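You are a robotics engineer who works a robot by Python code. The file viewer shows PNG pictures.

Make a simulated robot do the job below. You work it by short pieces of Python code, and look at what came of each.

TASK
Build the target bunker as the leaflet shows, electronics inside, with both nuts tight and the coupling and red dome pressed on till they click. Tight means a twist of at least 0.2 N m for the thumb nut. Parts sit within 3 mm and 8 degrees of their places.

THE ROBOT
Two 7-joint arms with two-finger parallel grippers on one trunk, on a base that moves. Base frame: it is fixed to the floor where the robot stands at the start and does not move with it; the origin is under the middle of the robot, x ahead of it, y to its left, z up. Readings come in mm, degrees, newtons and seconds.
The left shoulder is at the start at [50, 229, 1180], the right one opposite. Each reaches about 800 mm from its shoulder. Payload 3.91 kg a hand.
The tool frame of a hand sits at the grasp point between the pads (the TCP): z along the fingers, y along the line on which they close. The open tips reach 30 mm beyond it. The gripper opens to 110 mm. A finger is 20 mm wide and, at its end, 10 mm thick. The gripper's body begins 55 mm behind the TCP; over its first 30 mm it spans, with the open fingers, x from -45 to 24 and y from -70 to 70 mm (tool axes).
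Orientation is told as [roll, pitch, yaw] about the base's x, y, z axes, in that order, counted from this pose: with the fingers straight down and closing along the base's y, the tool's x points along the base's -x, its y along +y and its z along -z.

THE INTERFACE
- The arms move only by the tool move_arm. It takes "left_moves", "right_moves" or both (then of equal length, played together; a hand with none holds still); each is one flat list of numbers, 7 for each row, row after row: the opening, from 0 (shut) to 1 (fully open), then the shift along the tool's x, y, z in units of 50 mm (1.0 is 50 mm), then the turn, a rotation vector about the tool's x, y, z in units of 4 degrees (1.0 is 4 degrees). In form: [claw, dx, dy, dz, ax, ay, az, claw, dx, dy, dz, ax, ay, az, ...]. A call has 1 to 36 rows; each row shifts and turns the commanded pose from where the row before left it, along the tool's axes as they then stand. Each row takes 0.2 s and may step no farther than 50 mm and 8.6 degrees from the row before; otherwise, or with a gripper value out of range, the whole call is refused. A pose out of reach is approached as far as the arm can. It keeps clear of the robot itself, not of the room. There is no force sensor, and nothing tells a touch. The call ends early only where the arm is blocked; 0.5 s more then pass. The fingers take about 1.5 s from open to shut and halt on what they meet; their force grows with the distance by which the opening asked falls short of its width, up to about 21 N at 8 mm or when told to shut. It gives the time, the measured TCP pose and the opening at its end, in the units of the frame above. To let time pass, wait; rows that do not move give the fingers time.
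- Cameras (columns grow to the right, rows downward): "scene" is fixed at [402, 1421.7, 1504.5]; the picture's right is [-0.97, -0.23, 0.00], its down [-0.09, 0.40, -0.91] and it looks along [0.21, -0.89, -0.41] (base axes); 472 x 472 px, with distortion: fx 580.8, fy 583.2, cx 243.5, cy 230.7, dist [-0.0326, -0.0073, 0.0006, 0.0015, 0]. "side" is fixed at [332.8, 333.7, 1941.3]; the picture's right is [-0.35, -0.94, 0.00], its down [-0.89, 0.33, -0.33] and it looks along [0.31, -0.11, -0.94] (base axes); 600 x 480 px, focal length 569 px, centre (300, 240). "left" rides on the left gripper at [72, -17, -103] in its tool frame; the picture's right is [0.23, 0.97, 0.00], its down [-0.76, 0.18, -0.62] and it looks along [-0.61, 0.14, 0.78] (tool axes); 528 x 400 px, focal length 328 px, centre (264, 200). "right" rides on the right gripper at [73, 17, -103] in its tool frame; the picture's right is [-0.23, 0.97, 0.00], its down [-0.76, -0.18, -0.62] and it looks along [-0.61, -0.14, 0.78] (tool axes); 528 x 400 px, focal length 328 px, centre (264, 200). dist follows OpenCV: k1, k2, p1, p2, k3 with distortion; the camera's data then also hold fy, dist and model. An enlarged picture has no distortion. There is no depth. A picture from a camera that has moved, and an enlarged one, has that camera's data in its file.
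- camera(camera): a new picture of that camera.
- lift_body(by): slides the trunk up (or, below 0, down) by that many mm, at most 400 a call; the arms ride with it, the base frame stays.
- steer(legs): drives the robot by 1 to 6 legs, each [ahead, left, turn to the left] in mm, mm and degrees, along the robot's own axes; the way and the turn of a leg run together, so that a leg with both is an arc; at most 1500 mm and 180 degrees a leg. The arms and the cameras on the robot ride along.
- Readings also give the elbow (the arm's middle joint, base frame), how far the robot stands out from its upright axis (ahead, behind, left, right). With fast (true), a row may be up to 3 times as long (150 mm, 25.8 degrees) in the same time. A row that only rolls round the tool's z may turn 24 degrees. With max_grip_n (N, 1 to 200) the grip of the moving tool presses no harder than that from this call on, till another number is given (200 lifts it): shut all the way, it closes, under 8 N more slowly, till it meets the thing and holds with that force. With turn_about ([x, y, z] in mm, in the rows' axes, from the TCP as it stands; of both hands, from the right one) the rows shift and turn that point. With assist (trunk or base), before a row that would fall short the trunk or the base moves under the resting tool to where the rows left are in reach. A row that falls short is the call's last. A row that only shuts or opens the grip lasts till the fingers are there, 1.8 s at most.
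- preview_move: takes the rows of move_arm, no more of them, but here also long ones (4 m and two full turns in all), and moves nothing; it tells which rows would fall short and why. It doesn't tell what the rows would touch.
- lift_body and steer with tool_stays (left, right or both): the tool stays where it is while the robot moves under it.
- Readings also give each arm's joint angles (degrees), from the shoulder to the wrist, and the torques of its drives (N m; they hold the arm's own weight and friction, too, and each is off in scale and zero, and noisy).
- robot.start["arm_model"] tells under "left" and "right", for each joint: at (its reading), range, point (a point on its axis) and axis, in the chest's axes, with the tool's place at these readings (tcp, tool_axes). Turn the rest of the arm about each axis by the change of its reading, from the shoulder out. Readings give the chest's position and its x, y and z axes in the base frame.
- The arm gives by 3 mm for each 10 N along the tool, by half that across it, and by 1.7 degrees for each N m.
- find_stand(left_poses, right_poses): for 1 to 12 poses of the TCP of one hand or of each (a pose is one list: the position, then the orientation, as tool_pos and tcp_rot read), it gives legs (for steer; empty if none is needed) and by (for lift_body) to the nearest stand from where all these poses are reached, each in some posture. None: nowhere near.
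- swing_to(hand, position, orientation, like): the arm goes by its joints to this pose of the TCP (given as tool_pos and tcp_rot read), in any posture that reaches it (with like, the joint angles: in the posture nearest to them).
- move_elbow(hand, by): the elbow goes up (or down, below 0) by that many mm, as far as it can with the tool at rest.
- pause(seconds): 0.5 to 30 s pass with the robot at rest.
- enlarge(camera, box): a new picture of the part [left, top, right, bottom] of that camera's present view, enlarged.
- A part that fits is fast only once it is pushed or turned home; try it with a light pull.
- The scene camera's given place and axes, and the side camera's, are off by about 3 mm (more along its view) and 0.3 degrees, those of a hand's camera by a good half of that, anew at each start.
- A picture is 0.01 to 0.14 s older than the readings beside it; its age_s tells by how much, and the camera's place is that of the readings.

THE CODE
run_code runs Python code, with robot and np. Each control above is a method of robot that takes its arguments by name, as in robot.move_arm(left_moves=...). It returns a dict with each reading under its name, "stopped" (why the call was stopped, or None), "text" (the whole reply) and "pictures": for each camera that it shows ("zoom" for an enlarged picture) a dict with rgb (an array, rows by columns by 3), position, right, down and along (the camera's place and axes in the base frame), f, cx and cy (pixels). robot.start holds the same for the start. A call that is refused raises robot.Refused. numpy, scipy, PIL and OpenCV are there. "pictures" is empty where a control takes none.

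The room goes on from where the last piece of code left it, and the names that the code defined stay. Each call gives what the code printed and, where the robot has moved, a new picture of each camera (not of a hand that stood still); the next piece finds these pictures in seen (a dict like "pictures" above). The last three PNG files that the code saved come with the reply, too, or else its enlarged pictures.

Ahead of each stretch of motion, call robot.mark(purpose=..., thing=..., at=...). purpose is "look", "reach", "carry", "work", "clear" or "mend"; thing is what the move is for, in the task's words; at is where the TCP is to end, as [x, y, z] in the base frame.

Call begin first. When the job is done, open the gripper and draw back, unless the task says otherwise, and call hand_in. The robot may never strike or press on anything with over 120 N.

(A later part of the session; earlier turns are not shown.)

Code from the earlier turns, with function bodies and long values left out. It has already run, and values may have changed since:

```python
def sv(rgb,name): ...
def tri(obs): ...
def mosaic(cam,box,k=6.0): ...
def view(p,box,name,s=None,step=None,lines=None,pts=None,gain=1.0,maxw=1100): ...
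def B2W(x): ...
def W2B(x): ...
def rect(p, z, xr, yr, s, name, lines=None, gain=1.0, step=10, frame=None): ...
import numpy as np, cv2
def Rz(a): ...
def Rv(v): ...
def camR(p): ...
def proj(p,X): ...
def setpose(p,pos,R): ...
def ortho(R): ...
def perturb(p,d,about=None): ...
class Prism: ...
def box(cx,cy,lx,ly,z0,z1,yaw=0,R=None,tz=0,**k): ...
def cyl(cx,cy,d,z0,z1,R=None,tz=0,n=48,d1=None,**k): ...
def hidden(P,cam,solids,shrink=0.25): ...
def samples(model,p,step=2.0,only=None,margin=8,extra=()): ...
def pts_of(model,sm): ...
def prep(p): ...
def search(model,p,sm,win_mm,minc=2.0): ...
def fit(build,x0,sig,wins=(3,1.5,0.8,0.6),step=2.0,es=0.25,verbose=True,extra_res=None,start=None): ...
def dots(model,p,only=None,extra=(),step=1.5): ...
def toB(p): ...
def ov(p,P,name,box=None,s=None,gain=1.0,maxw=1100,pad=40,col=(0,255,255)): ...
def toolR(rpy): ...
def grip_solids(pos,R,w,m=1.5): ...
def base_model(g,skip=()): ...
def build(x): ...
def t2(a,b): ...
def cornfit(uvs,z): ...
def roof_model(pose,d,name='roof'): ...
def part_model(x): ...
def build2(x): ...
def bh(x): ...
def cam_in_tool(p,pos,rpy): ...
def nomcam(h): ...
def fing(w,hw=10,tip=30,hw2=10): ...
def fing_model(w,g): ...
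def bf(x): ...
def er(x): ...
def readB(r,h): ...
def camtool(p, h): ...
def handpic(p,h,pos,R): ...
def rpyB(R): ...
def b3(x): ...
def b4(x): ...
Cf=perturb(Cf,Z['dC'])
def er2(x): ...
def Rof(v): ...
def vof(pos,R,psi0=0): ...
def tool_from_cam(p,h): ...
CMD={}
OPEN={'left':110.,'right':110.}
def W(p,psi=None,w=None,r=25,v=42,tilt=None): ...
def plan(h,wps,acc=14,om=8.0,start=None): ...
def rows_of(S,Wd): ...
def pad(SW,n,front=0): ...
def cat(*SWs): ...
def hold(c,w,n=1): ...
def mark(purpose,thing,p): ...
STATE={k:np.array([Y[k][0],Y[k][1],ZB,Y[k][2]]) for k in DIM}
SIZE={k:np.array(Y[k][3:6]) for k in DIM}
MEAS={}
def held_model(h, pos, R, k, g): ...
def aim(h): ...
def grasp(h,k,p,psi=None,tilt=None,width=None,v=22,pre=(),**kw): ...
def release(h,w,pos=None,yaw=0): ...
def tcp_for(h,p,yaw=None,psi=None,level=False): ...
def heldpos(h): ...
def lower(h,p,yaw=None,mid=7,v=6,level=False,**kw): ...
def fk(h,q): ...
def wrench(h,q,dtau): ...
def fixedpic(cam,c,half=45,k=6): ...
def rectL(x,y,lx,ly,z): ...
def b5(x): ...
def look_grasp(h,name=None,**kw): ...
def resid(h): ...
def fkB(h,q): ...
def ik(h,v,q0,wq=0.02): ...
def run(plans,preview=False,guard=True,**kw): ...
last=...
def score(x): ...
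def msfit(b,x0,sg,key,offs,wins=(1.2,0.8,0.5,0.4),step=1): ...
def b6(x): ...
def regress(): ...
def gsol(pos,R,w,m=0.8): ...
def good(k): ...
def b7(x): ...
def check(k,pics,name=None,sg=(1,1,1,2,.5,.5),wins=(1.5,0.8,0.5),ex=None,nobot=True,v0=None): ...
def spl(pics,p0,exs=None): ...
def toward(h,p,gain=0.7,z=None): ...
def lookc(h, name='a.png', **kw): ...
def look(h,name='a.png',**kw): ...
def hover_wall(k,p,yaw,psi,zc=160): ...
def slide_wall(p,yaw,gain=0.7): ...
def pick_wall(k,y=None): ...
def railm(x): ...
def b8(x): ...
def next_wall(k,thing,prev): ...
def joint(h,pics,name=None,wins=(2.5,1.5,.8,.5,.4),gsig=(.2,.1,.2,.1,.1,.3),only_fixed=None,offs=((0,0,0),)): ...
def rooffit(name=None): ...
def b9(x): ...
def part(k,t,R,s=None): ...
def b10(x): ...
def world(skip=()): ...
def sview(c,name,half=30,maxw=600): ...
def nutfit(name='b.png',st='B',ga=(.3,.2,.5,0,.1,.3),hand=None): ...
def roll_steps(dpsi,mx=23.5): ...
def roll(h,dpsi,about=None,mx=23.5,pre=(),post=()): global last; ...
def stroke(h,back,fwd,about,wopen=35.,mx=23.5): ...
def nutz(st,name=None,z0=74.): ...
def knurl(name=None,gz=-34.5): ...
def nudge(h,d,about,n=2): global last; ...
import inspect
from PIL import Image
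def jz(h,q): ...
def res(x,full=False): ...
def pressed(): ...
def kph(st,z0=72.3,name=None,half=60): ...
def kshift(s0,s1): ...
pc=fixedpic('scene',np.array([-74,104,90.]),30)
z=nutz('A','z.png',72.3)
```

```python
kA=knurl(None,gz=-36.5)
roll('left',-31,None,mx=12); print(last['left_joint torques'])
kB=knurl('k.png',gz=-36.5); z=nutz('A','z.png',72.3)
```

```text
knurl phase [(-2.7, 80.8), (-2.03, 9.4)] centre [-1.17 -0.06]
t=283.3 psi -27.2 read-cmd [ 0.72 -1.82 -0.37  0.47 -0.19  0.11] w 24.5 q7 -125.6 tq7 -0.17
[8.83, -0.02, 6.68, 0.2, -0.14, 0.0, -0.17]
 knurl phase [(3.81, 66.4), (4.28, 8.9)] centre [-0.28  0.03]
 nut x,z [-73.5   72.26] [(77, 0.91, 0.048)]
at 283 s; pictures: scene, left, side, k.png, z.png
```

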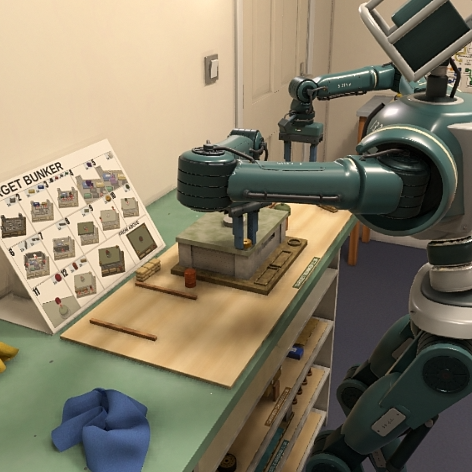

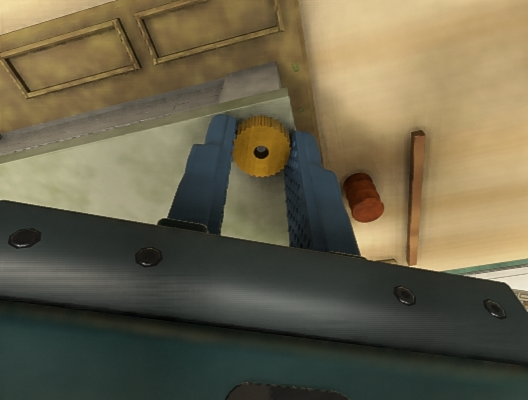

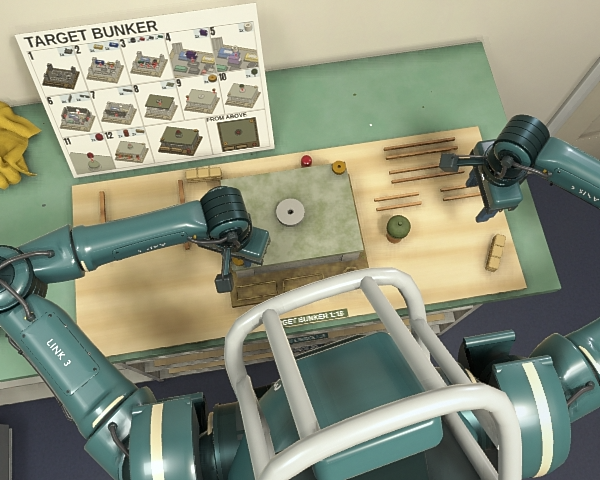

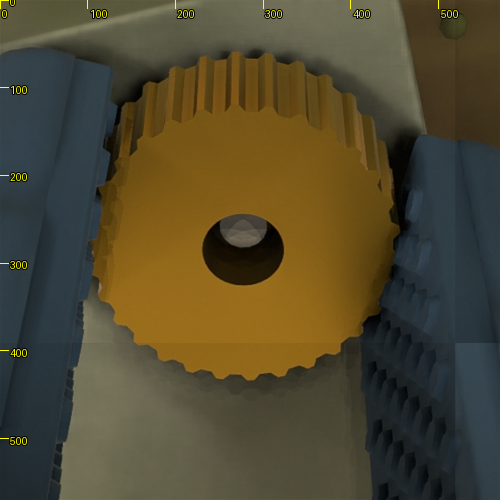

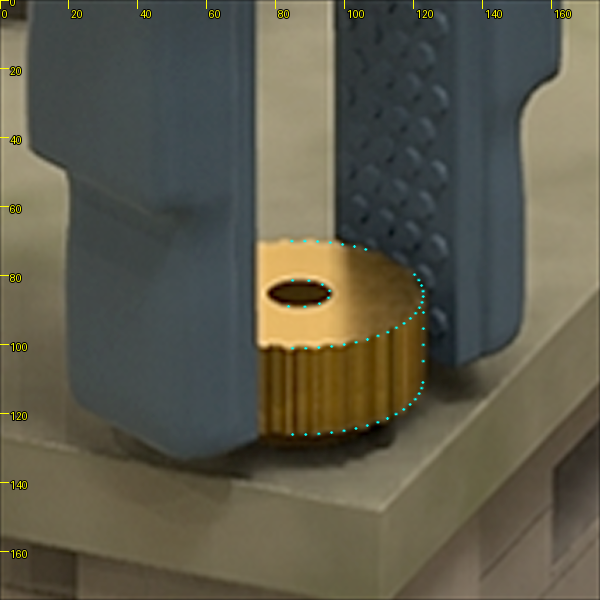

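```python
mark('reach','thumb nut',[-74,104,122])
SW=release('left',33,pos=[-74,104,72.26]); OPEN['left']=33.
S2=plan('left',[W([-74,104,123.0],psi=20,v=14,tilt=[0,0])],acc=8)
run({'left':cat(SW,S2,hold(S2[0][-1],10,1))})
x=look('left','a.png',starts=2,maxw=900)
tF=np.array(last['left_joint torques']); rF=vof(*readB(last,'left'),CMD['left'][3])-CMD['left']; print(tF)
s0=kph('A',72.26,name='k0.png')
```

```text
t=286.4 left 10 rows; aim [-74. 104. 123.  20.   0.   0.] read-cmd [-0.89 -0.45 -0.45  0.02 -0.12  0.1 ] w 9.0 q [101.  38. -98. 120. -84.  84. -79.]
 fit [(436, 0.84, 0.052)] [(250, [-73.8, 103.7, 123.9]), (250, [-73.8, 103.7, 123.9])]
 tool [-73.85 103.69 123.86  20.     0.15   0.13] sd [0.05 0.06 0.08] 
  minus aim [ 0.15 -0.31  0.86  0.    0.15  0.13] minus read [-0.46  0.28  0.32  0.11 -0.02 -0.02]
[ 9.   -0.5   6.55 -0.71  0.    0.   -0.04]
at 286 s; pictures: scene, left, side, a.png, k0.png
```

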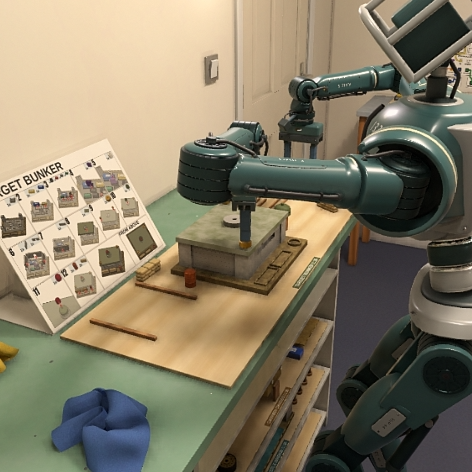

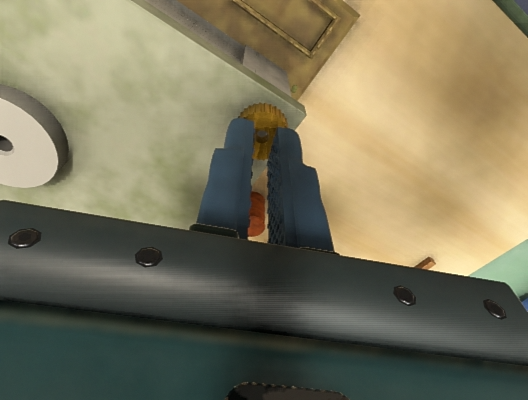

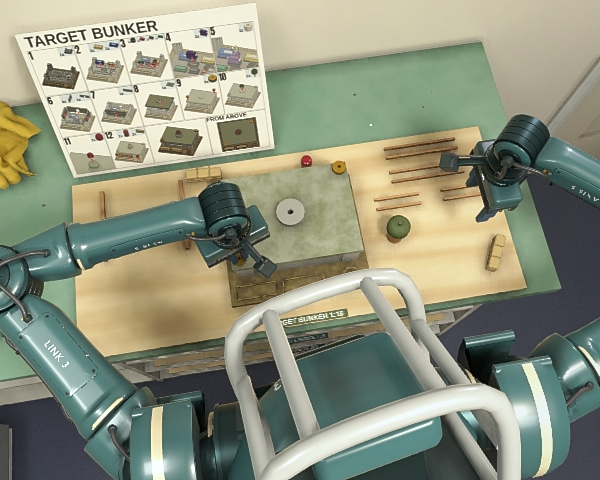

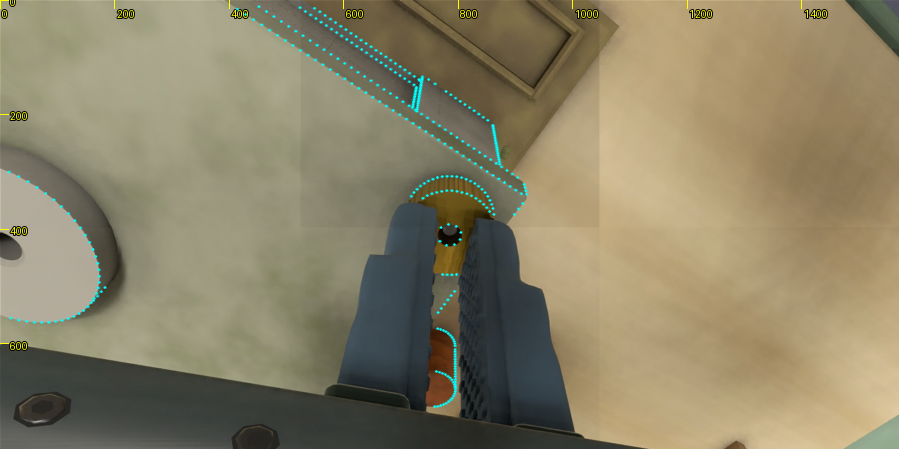

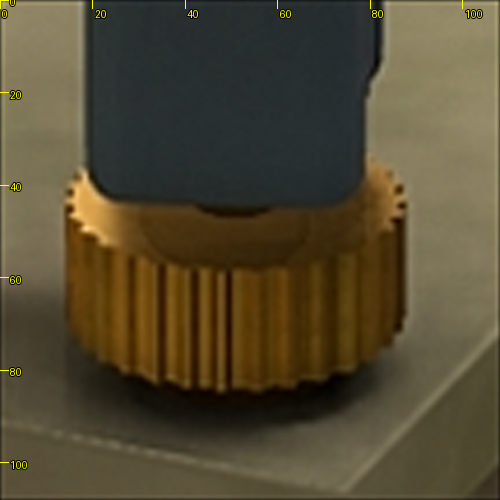

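```python
mark('work','thumb nut',[-74,104,119.3])
def kshift(s0,s1):
    w=np.hanning(len(s0)); sh=np.arange(-48,3); cc=np.array([(w*s0*np.roll(s1,-k)).sum() for k in sh])/np.sqrt((w*s0*s0).sum()*(w*s1*s1).sum())
    i=int(np.argmax(cc)); print(' nut turned (mod 12) %.2f deg, corr %.2f'%(sh[i]*.25,cc[i])); return sh[i]*.25
SW=plan('left',[W([-74,104,119.3],v=5,r=1,tilt=[0,0]),W([-74,104,119.3-21.5],v=6,r=1),W([-74,104,119.3-21.5],psi=0,v=6)],acc=5,om=7); run({'left':SW}); pressed()
s1=kph('A',72.26,name='k1.png'); kshift(s0,s1)
```

```text
t=288.7 left 10 rows; aim [-74.  104.   97.8   0.    0.    0. ] read-cmd [-0.79 -2.6  20.31  0.92 -0.43 -0.24] w 8.5 q [101.  38. -99. 120. -84.  83. -98.]
 F by drives 48.4 54.6 give [ 0.1  -2.15 20.76  0.9  -0.3  -0.34] tq [-2.4  -1.5  -8.93 -0.35 -2.17 -0.2  -0.3 ] w 8.5
 nut turned (mod 12) -7.75 deg, corr 0.92
at 289 s; pictures: scene, left, side, k1.png
```

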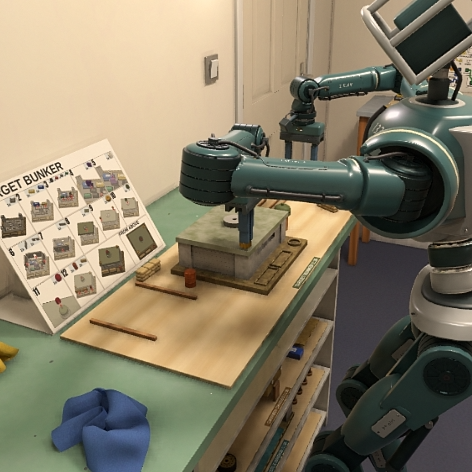

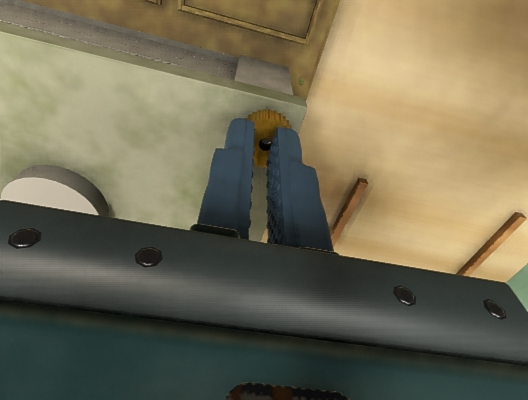

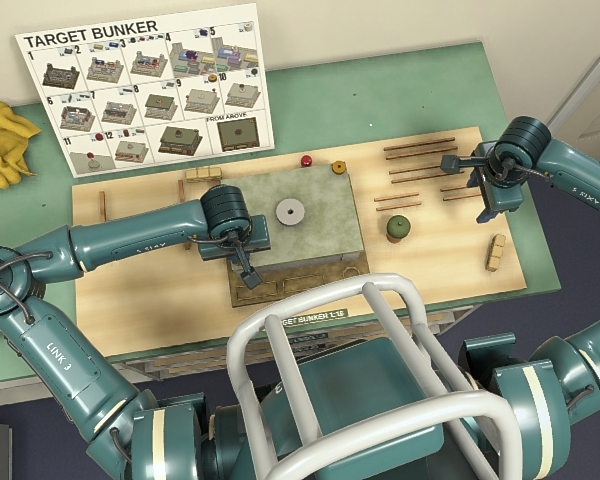

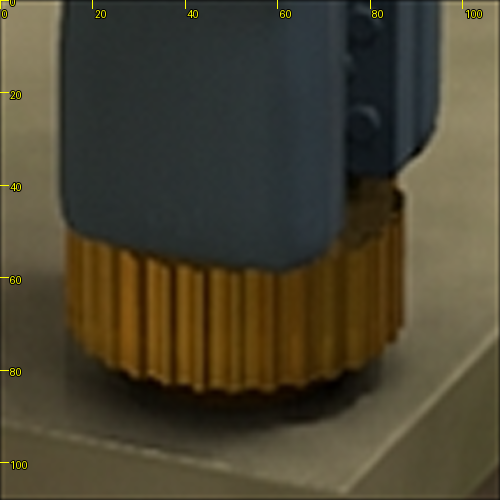

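```python
a=aim('left')
SW=plan('left',[W(a[:3]+[0,0.8,0],psi=a[3]-10,v=6)],acc=6,om=7); run({'left':SW}); pressed()
s2=kph('A',72.26,name='k1.png'); kshift(s1,s2)
```

```text
t=289.7 left 4 rows; aim [-74.  104.8  97.8 -10.    0.    0. ] read-cmd [-1.16 -3.57 19.91  0.92 -0.18 -0.23] w 8.3 q [ 100.   38.  -99.  120.  -84.   84. -108.]
 F by drives 47.6 54.8 give [-0.27 -3.12 20.36  0.9  -0.06 -0.33] tq [-2.17  0.34 -8.95 -0.54 -2.57  0.2  -0.41] w 8.3
 nut turned (mod 12) -1.25 deg, corr 0.96
at 290 s; pictures: scene, left, side, k1.png
```

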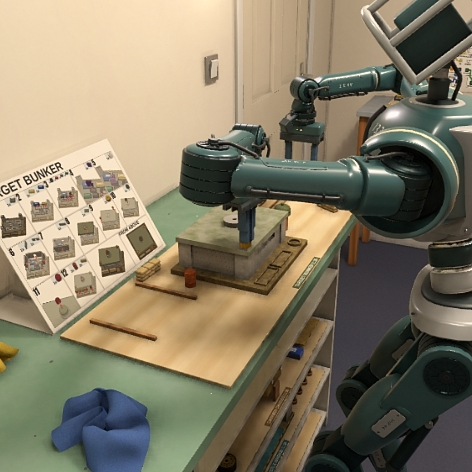

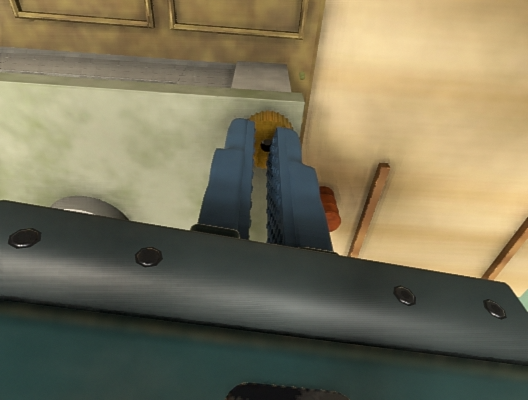

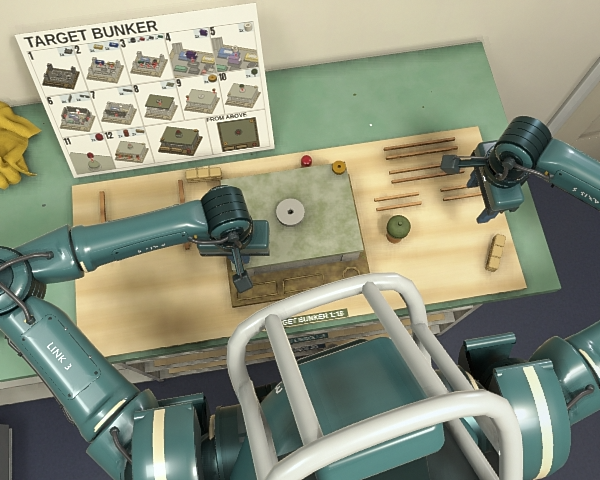

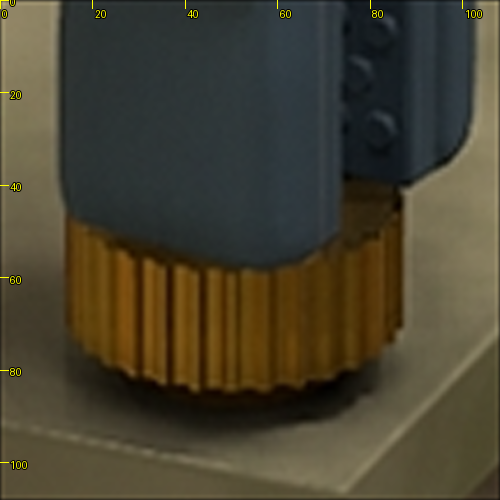

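```python
camB=Cf['position']; print(camB)
def clear_los(h,v,q0,tg):
    q,e=ik(h,np.array(v,float),np.array(q0,float)); tcp,Rt,J,pt=fk(h,q)
    ch=np.array(last['chest position']); ax=np.array(last['chest axes'])
    P=[W2B(ch+ax.T@p) for p in (pt[1],pt[3],pt[5],tcp-Rt[:,2]*70,tcp+Rt[:,2]*30)]
    u=(camB-tg)/np.linalg.norm(camB-tg); out=[]
    for a,b in zip(P[:-1],P[1:]):
        s=a+(b-a)*np.linspace(0,1,30)[:,None]-tg; out.append(np.linalg.norm(s-(s@u)[:,None]*u,axis=1).min())
    return np.round(q),np.round(out),np.round(P[1])
for v in ([70,250,220,90,0,0],[70,240,160,90,0,0],[33,230,200,60,0,0],[33,161,31,90,0,0],[100,230,150,60,0,0],[100,230,190,60,0,0],[100,200,190,60,0,0]):
    print(v,*clear_los('left',v,last['left_joint angles'],np.array([0,0,110.])))
p=robot.enlarge(camera='side',box=[60,105,180,180])['pictures']['zoom']; Image.fromarray(p['rgb']).save('l1.png')
p=robot.enlarge(camera='side',box=[150,60,270,160])['pictures']['zoom']; Image.fromarray(p['rgb']).save('l2.png')
```

```text
[-524.6  1125.94  618.43]
[70, 250, 220, 90, 0, 0] [ 111.   45. -101.   85.  -76.   95.  -51.] [ 69.  74. 188. 166.] [-178.  422.  375.]
[70, 240, 160, 90, 0, 0] [ 105.   45. -102.   88.  -80.   89.  -49.] [ 49.  55. 166. 162.] [-171.  423.  351.]
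[33, 230, 200, 60, 0, 0] [109.  48. -99.  97. -77.  94. -73.] [ 54.  57. 143. 124.] [-188.  436.  364.]
[33, 161, 31, 90, 0, 0] [  90.   39. -104.   96.  -92.   76.  -32.] [ 13.  39.  95. 113.] [-143.  396.  292.]
[100, 230, 150, 60, 0, 0] [ 101.   40. -101.   79.  -81.   88.  -82.] [ 51.  62. 188. 185.] [-151.  400.  342.]
[100, 230, 190, 60, 0, 0] [ 105.   39. -100.   78.  -79.   93.  -82.] [ 66.  76. 199. 185.] [-152.  397.  359.]
[100, 200, 190, 60, 0, 0] [105.  36. -99.  78. -78.  92. -79.] [ 73.  85. 191. 172.] [-142.  382.  361.]
at 290 s; pictures: l1.png, l2.png
```

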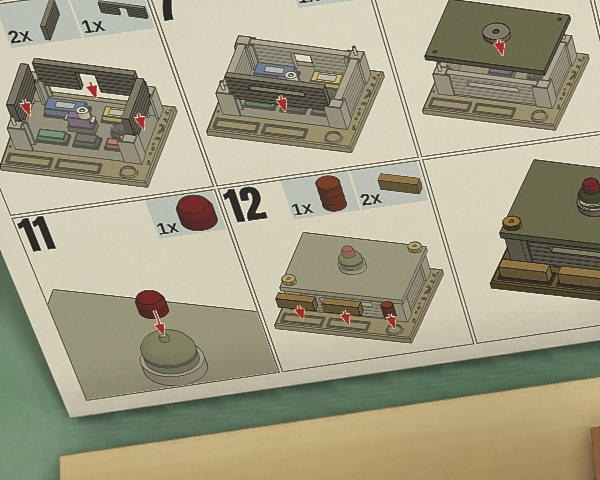

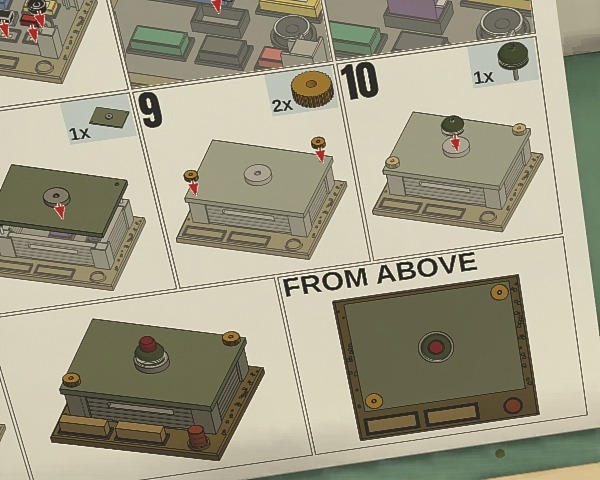

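```python
a=aim('left')
mark('clear','thumb nut',[90,210,200])
SW=plan('left',[W([-74.2,102.5,120],psi=a[3]+1,v=9,r=2),W([-74.2,102.5,129],v=12)],acc=8); run({'left':SW})
s3=kph('A',72.26); kshift(s2,s3)
t=STATE['turret']; mark('reach','turret',[t[0],t[1],62])
SL=plan('left',[W([-70,108,165],psi=-3,w=38,r=20),W([90,210,200],psi=60)])
SR=plan('right',[W([t[0],t[1]-25,135],r=30),W([t[0],t[1],100],v=20)])
run({'left':SL,'right':SR})
x=look('right','a.png',free=['turret'],starts=3,maxw=1100); print(STATE['turret'],SIZE['turret'],SIZE['dome'])
pc=fixedpic('scene',np.array([t[0],t[1],30.]),45); view(pc,None,'b.png',maxw=600)
print(part('turret',np.zeros(3),np.eye(3)).keys())
```

```text
t=291.5 left 5 rows; aim [-74.2 102.5 129.   -9.    0.    0. ] read-cmd [ 0.02 -0.57 -0.49  0.02  0.18  0.11] w 8.9 q [ 102.   38.  -98.  120.  -82.   85. -108.]
 nut turned (mod 12) -0.25 deg, corr 0.91
t=294.9 left 12 rows; aim [ 90. 210. 200.  60.   0.   0.] read-cmd [-0.34  1.48 -0.29 -0.08  0.09  0.05] w 38.1 q [106.  38. -99.  81. -78.  94. -78.]
t=294.9 right 12 rows; aim [ -45.  -200.1  100.   -90.     0.     0. ] read-cmd [ 0.36  0.39 -0.75 -0.04  0.1  -0.15] w 57.7 q [ 111.   48. -117.  119.  -82.   74.  -23.]
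 fit [(725, 0.77, 0.082)] [(407, [-44.4, -200.4, 99.3]), (407, [-44.4, -200.4, 99.3]), (408, [-44.4, -200.4, 99.3])]
 tool [ -44.42 -200.44   99.29  -89.98   -0.01   -0.42] sd [0.11 0.2  0.25] 
  minus aim [ 0.58 -0.34 -0.71  0.02 -0.01 -0.42] minus read [-0.92 -0.26 -0.57 -0.06  0.02 -0.16]
  turret [ -44.87 -200.     26.8     0.  ] change [0.13 0.1  0.   0.  ]
Traceback (most recent call last):
  File "code123", line 10, in <module>
    x=look('right','a.png',free=['turret'],starts=3,maxw=1100); print(STATE['turret'],SIZE['turret'],SIZE['dome'])
                                                                                      ~~~~^^^^^^^^^^
KeyError: 'turret'
at 295 s; pictures: scene, right, left, side, a.png
```

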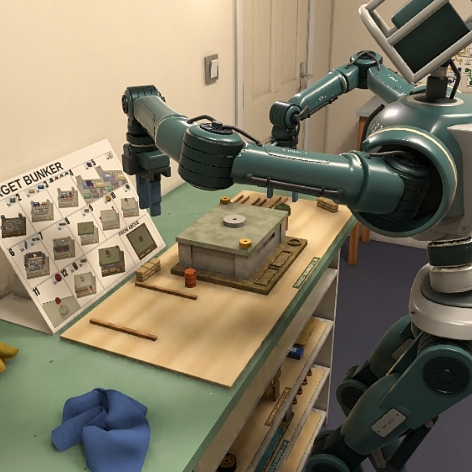

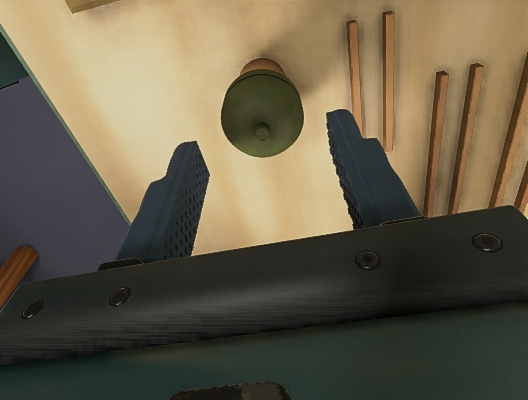

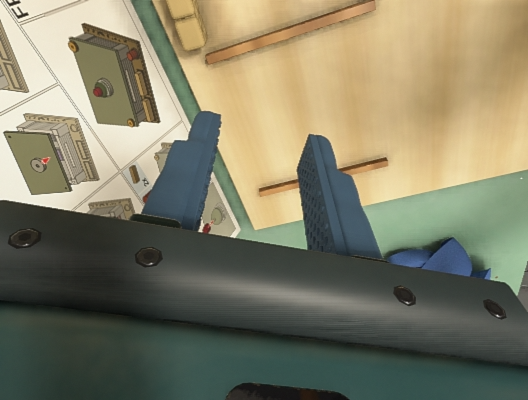

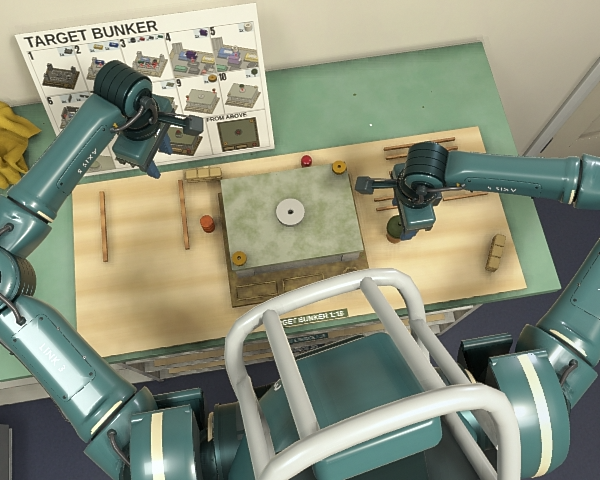

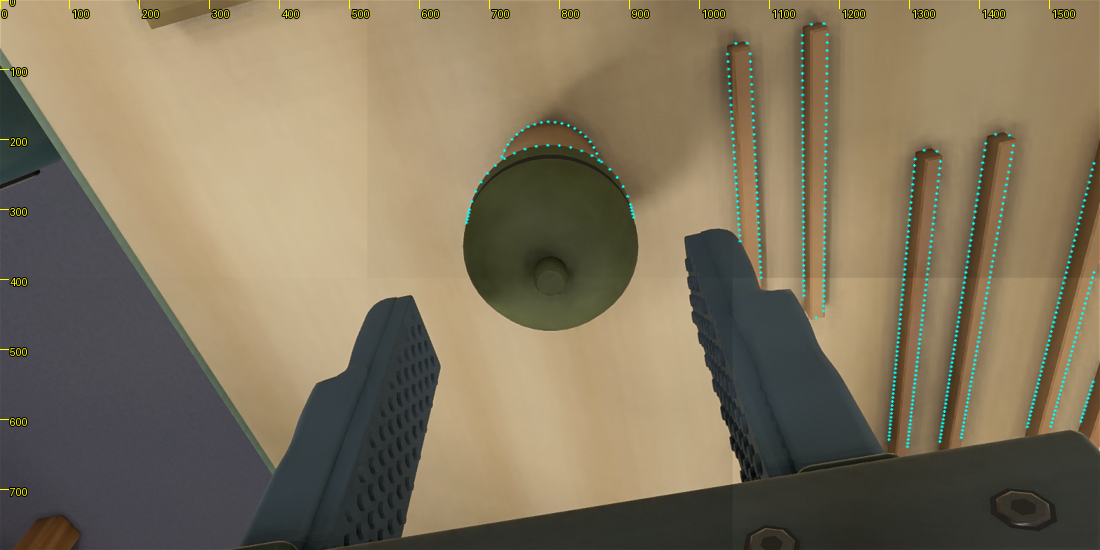

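```python
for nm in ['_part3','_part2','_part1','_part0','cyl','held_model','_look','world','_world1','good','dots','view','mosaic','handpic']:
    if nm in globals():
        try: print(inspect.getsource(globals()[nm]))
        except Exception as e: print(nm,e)
t=STATE['turret']
pc=fixedpic('scene',np.array([t[0],t[1],35.]),40); view(pc,None,'b.png',maxw=600)
p=mosaic('right',[205,45,320,165],6); view(p,None,'a.png',maxw=700)
```

```text
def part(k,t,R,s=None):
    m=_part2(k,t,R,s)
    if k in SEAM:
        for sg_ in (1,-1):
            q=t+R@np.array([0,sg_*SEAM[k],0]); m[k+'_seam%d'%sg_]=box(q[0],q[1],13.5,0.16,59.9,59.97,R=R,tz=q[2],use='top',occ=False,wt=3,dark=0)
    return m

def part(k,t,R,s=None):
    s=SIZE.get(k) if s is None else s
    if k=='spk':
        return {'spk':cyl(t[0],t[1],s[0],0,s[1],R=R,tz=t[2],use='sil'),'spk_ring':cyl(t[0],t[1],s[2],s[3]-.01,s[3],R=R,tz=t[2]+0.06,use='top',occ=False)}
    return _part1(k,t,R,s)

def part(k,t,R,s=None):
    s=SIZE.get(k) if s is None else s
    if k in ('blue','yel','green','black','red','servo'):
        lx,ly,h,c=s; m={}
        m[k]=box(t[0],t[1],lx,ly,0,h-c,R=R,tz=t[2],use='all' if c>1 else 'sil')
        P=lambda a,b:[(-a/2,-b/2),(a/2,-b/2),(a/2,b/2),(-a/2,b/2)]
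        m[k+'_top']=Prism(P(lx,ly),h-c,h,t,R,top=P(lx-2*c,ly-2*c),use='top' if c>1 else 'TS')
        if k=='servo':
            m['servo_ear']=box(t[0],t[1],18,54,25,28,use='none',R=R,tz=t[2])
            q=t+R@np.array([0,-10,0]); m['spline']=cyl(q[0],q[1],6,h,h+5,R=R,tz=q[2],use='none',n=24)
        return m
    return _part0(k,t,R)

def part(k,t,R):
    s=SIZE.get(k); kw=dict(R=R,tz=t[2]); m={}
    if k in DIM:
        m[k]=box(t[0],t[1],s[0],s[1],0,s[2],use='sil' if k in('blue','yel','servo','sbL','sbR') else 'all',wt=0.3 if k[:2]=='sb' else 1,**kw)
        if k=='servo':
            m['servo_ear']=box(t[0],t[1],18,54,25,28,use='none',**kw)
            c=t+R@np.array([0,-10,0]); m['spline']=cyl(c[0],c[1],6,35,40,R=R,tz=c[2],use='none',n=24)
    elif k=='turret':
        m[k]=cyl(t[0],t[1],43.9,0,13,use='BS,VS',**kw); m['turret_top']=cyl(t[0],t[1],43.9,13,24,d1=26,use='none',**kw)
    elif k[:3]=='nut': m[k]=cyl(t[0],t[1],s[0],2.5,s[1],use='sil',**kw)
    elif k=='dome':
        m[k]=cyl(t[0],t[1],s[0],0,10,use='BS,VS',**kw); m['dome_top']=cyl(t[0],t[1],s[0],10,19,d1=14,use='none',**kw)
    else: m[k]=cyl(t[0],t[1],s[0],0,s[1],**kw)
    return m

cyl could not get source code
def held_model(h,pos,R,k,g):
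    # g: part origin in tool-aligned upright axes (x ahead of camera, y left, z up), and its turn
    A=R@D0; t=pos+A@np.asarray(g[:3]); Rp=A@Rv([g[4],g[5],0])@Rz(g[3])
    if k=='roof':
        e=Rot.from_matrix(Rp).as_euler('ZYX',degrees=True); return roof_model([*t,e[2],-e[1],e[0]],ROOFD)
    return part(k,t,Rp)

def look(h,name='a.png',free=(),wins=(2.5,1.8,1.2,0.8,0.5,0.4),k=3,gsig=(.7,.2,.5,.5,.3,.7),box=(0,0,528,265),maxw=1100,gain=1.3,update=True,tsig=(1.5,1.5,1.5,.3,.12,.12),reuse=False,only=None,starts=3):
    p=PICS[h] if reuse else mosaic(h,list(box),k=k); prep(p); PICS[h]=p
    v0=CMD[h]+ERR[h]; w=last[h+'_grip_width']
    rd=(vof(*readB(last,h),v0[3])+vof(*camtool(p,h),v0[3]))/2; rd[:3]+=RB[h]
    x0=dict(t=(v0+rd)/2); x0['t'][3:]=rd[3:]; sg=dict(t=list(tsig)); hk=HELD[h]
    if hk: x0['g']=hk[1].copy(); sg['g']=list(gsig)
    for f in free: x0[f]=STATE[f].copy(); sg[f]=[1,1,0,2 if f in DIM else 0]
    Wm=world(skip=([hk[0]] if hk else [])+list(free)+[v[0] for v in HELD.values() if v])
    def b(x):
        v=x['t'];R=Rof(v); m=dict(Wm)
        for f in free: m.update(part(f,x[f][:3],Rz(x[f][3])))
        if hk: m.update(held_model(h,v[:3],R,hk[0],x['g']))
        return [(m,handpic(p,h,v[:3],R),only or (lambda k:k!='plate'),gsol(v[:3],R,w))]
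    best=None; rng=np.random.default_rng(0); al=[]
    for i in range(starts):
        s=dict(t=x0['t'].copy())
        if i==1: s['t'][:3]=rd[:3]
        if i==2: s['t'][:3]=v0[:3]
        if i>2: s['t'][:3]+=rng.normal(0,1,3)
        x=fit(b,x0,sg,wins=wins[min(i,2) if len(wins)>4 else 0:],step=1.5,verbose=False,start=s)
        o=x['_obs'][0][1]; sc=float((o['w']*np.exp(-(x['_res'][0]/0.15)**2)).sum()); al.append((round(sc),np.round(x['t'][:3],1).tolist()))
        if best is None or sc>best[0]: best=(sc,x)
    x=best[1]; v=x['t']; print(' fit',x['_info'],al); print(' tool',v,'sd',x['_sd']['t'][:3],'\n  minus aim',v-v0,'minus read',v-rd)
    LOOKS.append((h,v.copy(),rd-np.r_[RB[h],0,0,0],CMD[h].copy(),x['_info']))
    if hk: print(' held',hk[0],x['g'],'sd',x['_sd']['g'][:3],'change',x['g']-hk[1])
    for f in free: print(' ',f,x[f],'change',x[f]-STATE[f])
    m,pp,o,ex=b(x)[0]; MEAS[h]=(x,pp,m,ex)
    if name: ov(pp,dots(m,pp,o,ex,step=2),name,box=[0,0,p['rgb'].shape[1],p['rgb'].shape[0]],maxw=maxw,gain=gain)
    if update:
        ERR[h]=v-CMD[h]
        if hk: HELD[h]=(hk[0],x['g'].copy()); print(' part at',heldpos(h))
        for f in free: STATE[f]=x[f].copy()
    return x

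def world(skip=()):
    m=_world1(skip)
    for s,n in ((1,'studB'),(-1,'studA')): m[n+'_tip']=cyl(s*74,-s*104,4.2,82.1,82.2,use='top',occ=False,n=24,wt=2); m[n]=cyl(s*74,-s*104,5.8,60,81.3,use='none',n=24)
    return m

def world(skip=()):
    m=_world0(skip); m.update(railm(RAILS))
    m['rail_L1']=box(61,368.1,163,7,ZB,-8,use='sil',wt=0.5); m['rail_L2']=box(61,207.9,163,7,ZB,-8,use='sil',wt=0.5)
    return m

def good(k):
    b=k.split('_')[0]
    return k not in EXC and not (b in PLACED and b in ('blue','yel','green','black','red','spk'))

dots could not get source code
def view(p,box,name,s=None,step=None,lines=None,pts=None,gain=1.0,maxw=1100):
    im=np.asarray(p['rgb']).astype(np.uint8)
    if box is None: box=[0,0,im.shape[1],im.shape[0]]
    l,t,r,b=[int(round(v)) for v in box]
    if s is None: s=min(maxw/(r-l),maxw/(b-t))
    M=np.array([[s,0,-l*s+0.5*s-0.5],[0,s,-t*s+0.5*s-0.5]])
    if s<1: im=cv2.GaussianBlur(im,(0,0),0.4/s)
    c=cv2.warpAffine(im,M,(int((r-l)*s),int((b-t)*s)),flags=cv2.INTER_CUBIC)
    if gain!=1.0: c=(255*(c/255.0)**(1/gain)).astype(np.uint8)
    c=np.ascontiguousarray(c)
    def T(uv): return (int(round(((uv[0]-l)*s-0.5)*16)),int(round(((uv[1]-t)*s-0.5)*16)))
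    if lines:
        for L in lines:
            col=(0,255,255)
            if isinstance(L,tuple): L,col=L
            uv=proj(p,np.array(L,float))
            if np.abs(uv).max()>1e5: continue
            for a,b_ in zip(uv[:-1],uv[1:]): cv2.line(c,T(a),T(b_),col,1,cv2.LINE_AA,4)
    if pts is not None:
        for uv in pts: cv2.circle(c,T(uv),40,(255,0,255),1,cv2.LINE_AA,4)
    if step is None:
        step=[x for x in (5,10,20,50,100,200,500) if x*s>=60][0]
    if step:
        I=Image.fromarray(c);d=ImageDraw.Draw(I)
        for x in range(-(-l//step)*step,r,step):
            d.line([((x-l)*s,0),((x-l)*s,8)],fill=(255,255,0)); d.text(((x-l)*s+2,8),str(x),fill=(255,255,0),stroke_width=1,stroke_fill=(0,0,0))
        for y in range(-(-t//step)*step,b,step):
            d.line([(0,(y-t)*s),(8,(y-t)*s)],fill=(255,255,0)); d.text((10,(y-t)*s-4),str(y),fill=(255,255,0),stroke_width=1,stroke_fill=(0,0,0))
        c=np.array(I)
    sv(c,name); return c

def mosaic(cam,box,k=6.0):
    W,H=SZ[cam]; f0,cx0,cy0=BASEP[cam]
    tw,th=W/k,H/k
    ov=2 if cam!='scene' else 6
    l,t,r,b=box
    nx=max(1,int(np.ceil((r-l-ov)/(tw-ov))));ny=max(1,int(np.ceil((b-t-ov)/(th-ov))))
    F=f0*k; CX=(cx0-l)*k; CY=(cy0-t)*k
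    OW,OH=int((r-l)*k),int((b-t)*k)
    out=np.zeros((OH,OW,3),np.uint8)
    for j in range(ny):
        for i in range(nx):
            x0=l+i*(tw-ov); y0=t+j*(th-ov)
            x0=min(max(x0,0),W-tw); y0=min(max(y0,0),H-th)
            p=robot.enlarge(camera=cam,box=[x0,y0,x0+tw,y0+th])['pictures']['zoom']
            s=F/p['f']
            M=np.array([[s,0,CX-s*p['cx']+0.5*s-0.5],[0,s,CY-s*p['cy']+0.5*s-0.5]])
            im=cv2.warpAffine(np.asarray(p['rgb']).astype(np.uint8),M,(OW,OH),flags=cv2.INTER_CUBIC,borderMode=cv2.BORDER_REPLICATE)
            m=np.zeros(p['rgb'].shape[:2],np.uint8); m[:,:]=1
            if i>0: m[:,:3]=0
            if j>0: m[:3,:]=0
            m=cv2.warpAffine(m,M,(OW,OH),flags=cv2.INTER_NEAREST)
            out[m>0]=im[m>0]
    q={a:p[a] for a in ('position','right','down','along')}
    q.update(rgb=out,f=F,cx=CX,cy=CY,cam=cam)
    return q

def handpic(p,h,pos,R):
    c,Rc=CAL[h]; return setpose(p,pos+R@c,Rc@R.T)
at 295 s; pictures: b.png, a.png
```

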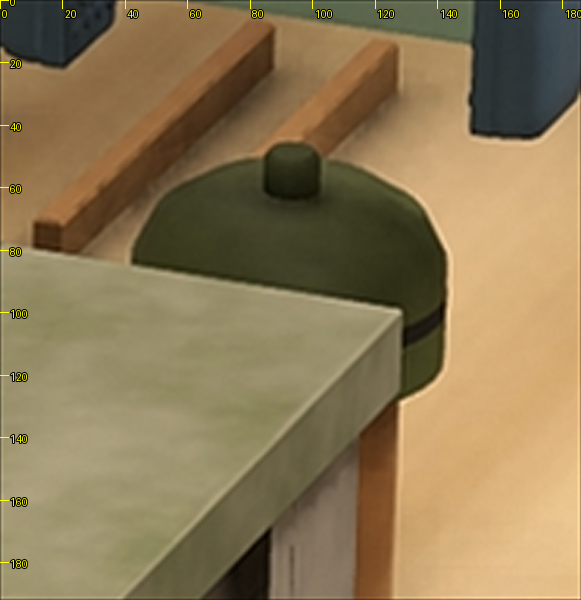

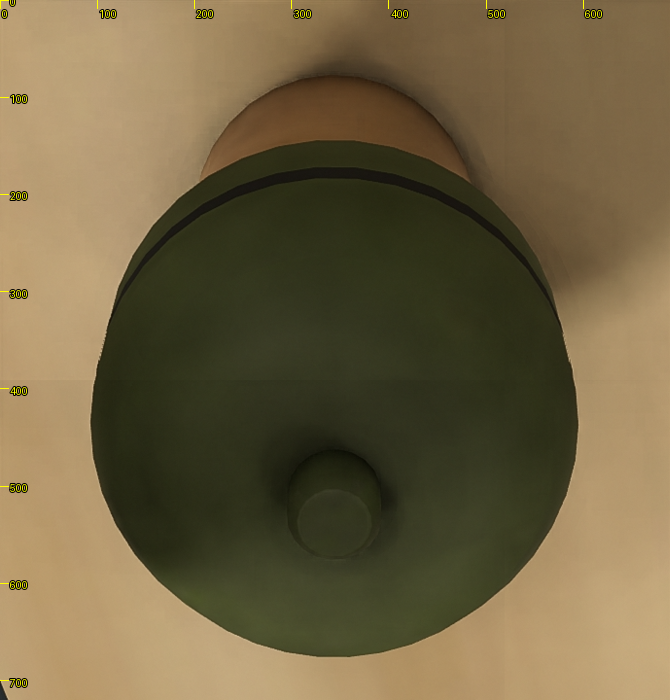

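```python
_part4=part
TUR=np.array([43.9,14.,38.,19.5,24.,24.,8.,31.,6.4,6.,8.5,6.,40.])
def part(k,t,R,s=None):
    if k=='turret':
        s=TUR if s is None else s; kw=dict(R=R,tz=t[2]); x,y=t[:2]
        return {'turret':cyl(x,y,s[0],0,s[1],use='sil',n=64,**kw),
            'turret_c1':cyl(x,y,s[0],s[1],s[3],d1=s[2],use='TS,VS',n=64,wt=.5,**kw),
            'turret_c2':cyl(x,y,s[2],s[3],s[5],d1=s[4],use='none',n=48,**kw),
            'turret_peg':cyl(x,y,s[6],s[5],s[7]-.8,use='VS,TS',n=32,wt=2,**kw),
            'turret_tip':cyl(x,y,s[8],s[7]-.05,s[7],use='top',occ=False,n=32,wt=2,**kw),
            'turret_band':cyl(x,y,s[0]+.1,s[9],s[10],use='all',occ=False,n=64,wt=.5,**kw),
            'turret_shaft':cyl(x,y,s[11],-s[12],0,use='sil',n=24,wt=3,**kw)}
    return _part4(k,t,R,s)
t=STATE['turret']; v=aim('right'); ph=handpic(p,'right',v[:3],Rof(v)); prep(ph)
ps_=fixedpic('side',np.array([t[0],t[1],35.]),40); Wm=world(skip=['turret']); ex=gsol(v[:3],Rof(v),58)
print([k for k in Wm if 'hold' in k])
def b(x):
    v=x['v']; m={**Wm,**part('turret',v[:3],Rv([v[3],v[4],0]),x['s'])}; o=lambda n:n.startswith('turret') and 'shaft' not in n
    return [(m,ph,o,ex),(m,pc,o,ex)]
x=fit(b,dict(v=np.r_[t[:3],0,0],s=TUR.copy()),dict(v=[.5,.5,.7,.7,.7],s=[.2,1,1.5,1,0,0,.2,1.5,.4,1,1,0,0]),wins=(1.5,1,.6,.4,.3),step=.7); print(x['v'],x['_sd']['v'],x['s'],x['_sd']['s'])
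ims=[ov(q,dots(m,q,o,e,step=1.5),None,box=[0,0,*q['rgb'].shape[1::-1]],maxw=650,gain=1.6) for m,q,o,e in b(x)]
Hh=max(i.shape[0] for i in ims); sv(np.hstack([np.pad(i,((0,Hh-i.shape[0]),(0,0),(0,0))) for i in ims]),'a.png')
```

```text
['holder']
fit (n,inlier,med): [(221, 0.98, 0.036), (138, 0.8, 0.094)]
[ -44.87 -199.95   27.2    -0.45   -0.07] [0.04 0.07 0.13 0.19 0.1 ] [43.87 14.33 37.35 20.96 24.   24.    7.81 30.69  6.23  7.61  7.76  6.   40.  ] [0.06 0.24 0.37 0.27 0.   0.   0.08 0.14 0.07 0.26 0.23 0.   0.  ]
at 295 s; pictures: a.png
```

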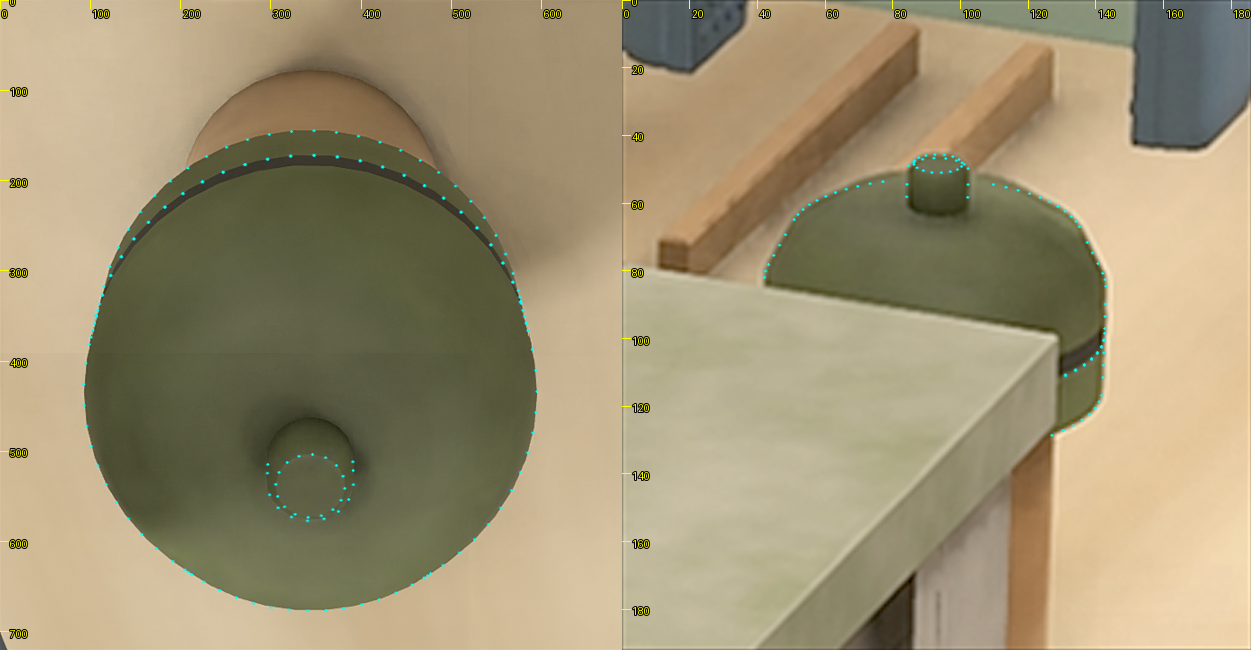

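```python
TUR=np.array([43.9,14.3,37.4,21.,24.,24.,7.85,30.7,6.25,7.65,10.6,6.,40.])
STATE['turret'][:3]=[-44.87,-199.97,27.1]; t=STATE['turret']; a=aim('right'); q=a[:2]+0.8*(t[:2]-a[:2])
grasp('right','turret',[q[0],q[1],62.4],tilt=[0,-0.1],width=44,v=16)
x=look('right','b.png',gsig=(.5,.2,.5,0,.1,.3),starts=2,maxw=700)
a=aim('right'); mark('carry','turret',[0,0,119.5])
SW=plan('right',[W([a[0],a[1],115],v=14,r=3),W([a[0],a[1],182],r=(40,40)),W([0,0,182],r=(40,6)),W([0,0,172],v=10)])
run({'right':cat(SW,hold(SW[0][-1],0,1))})
x=look('right','a.png',gsig=(.4,.2,.5,0,.1,.4),starts=3,maxw=1100)
pc=fixedpic('scene',np.array([0,0,118.]),48); m=MEAS['right'][2]
ov(pc,dots(m,pc,None,MEAS['right'][3]),'c.png',box=[0,0,*pc['rgb'].shape[1::-1]],maxw=800,gain=1.3)
```

```text
t=297.1 right 6 rows; aim [ -44.78 -200.06   62.4   -89.98    0.     -0.1 ] read-cmd [-0.12 -0.35 -0.76  0.06 -0.21 -0.07] w 41.5 q [ 106.   47. -118.  118.  -87.   71.  -22.]
 gripped turret w 41.5 g [ -0.09   0.   -35.3    0.    -0.1    0.  ]
 fit [(642, 0.81, 0.079)] [(337, [-44.5, -200.2, 61.8]), (337, [-44.5, -200.2, 61.8])]
 tool [ -44.51 -200.2    61.83  -89.96   -0.21    0.1 ] sd [0.09 0.16 0.24] 
  minus aim [ 0.27 -0.14 -0.57  0.02 -0.21  0.2 ] minus read [-0.13  0.04 -0.12 -0.09 -0.01 -0.03]
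 held turret [ -0.5   -0.05 -35.05   0.    -0.07  -0.12] sd [0.09 0.05 0.17] change [-0.41 -0.05  0.25  0.    0.03 -0.12]
 part at [ -44.62 -199.83   26.78  -89.96   -0.34    0.17]
t=300.3 right 15 rows; aim [  0.     0.   172.   -89.96  -0.21   0.1 ] read-cmd [ 0.82 -1.37  0.67  0.06 -0.01  0.13] w 41.5 q [ 112.   11. -105.   89.  -68.   80.  -16.]
 fit [(589, 0.9, 0.046)] [(392, [0.2, 0.1, 173.6]), (392, [0.2, 0.1, 173.6]), (392, [0.2, 0.1, 173.6])]
 tool [  0.18   0.09 173.64 -90.    -0.23   0.22] sd [0.06 0.08 0.05] 
  minus aim [ 0.18  0.09  1.64 -0.03 -0.02  0.12] minus read [-0.67  0.86  0.02 -0.09 -0.11 -0.05]
 held turret [ -0.52  -0.04 -34.92   0.    -0.04  -0.2 ] sd [0.09 0.05 0.17] change [-0.01  0.01  0.13  0.    0.03 -0.07]
 part at [  0.01   0.47 138.72 -89.99  -0.43   0.26]
at 300 s; pictures: scene, right, side, b.png, a.png, c.png
```

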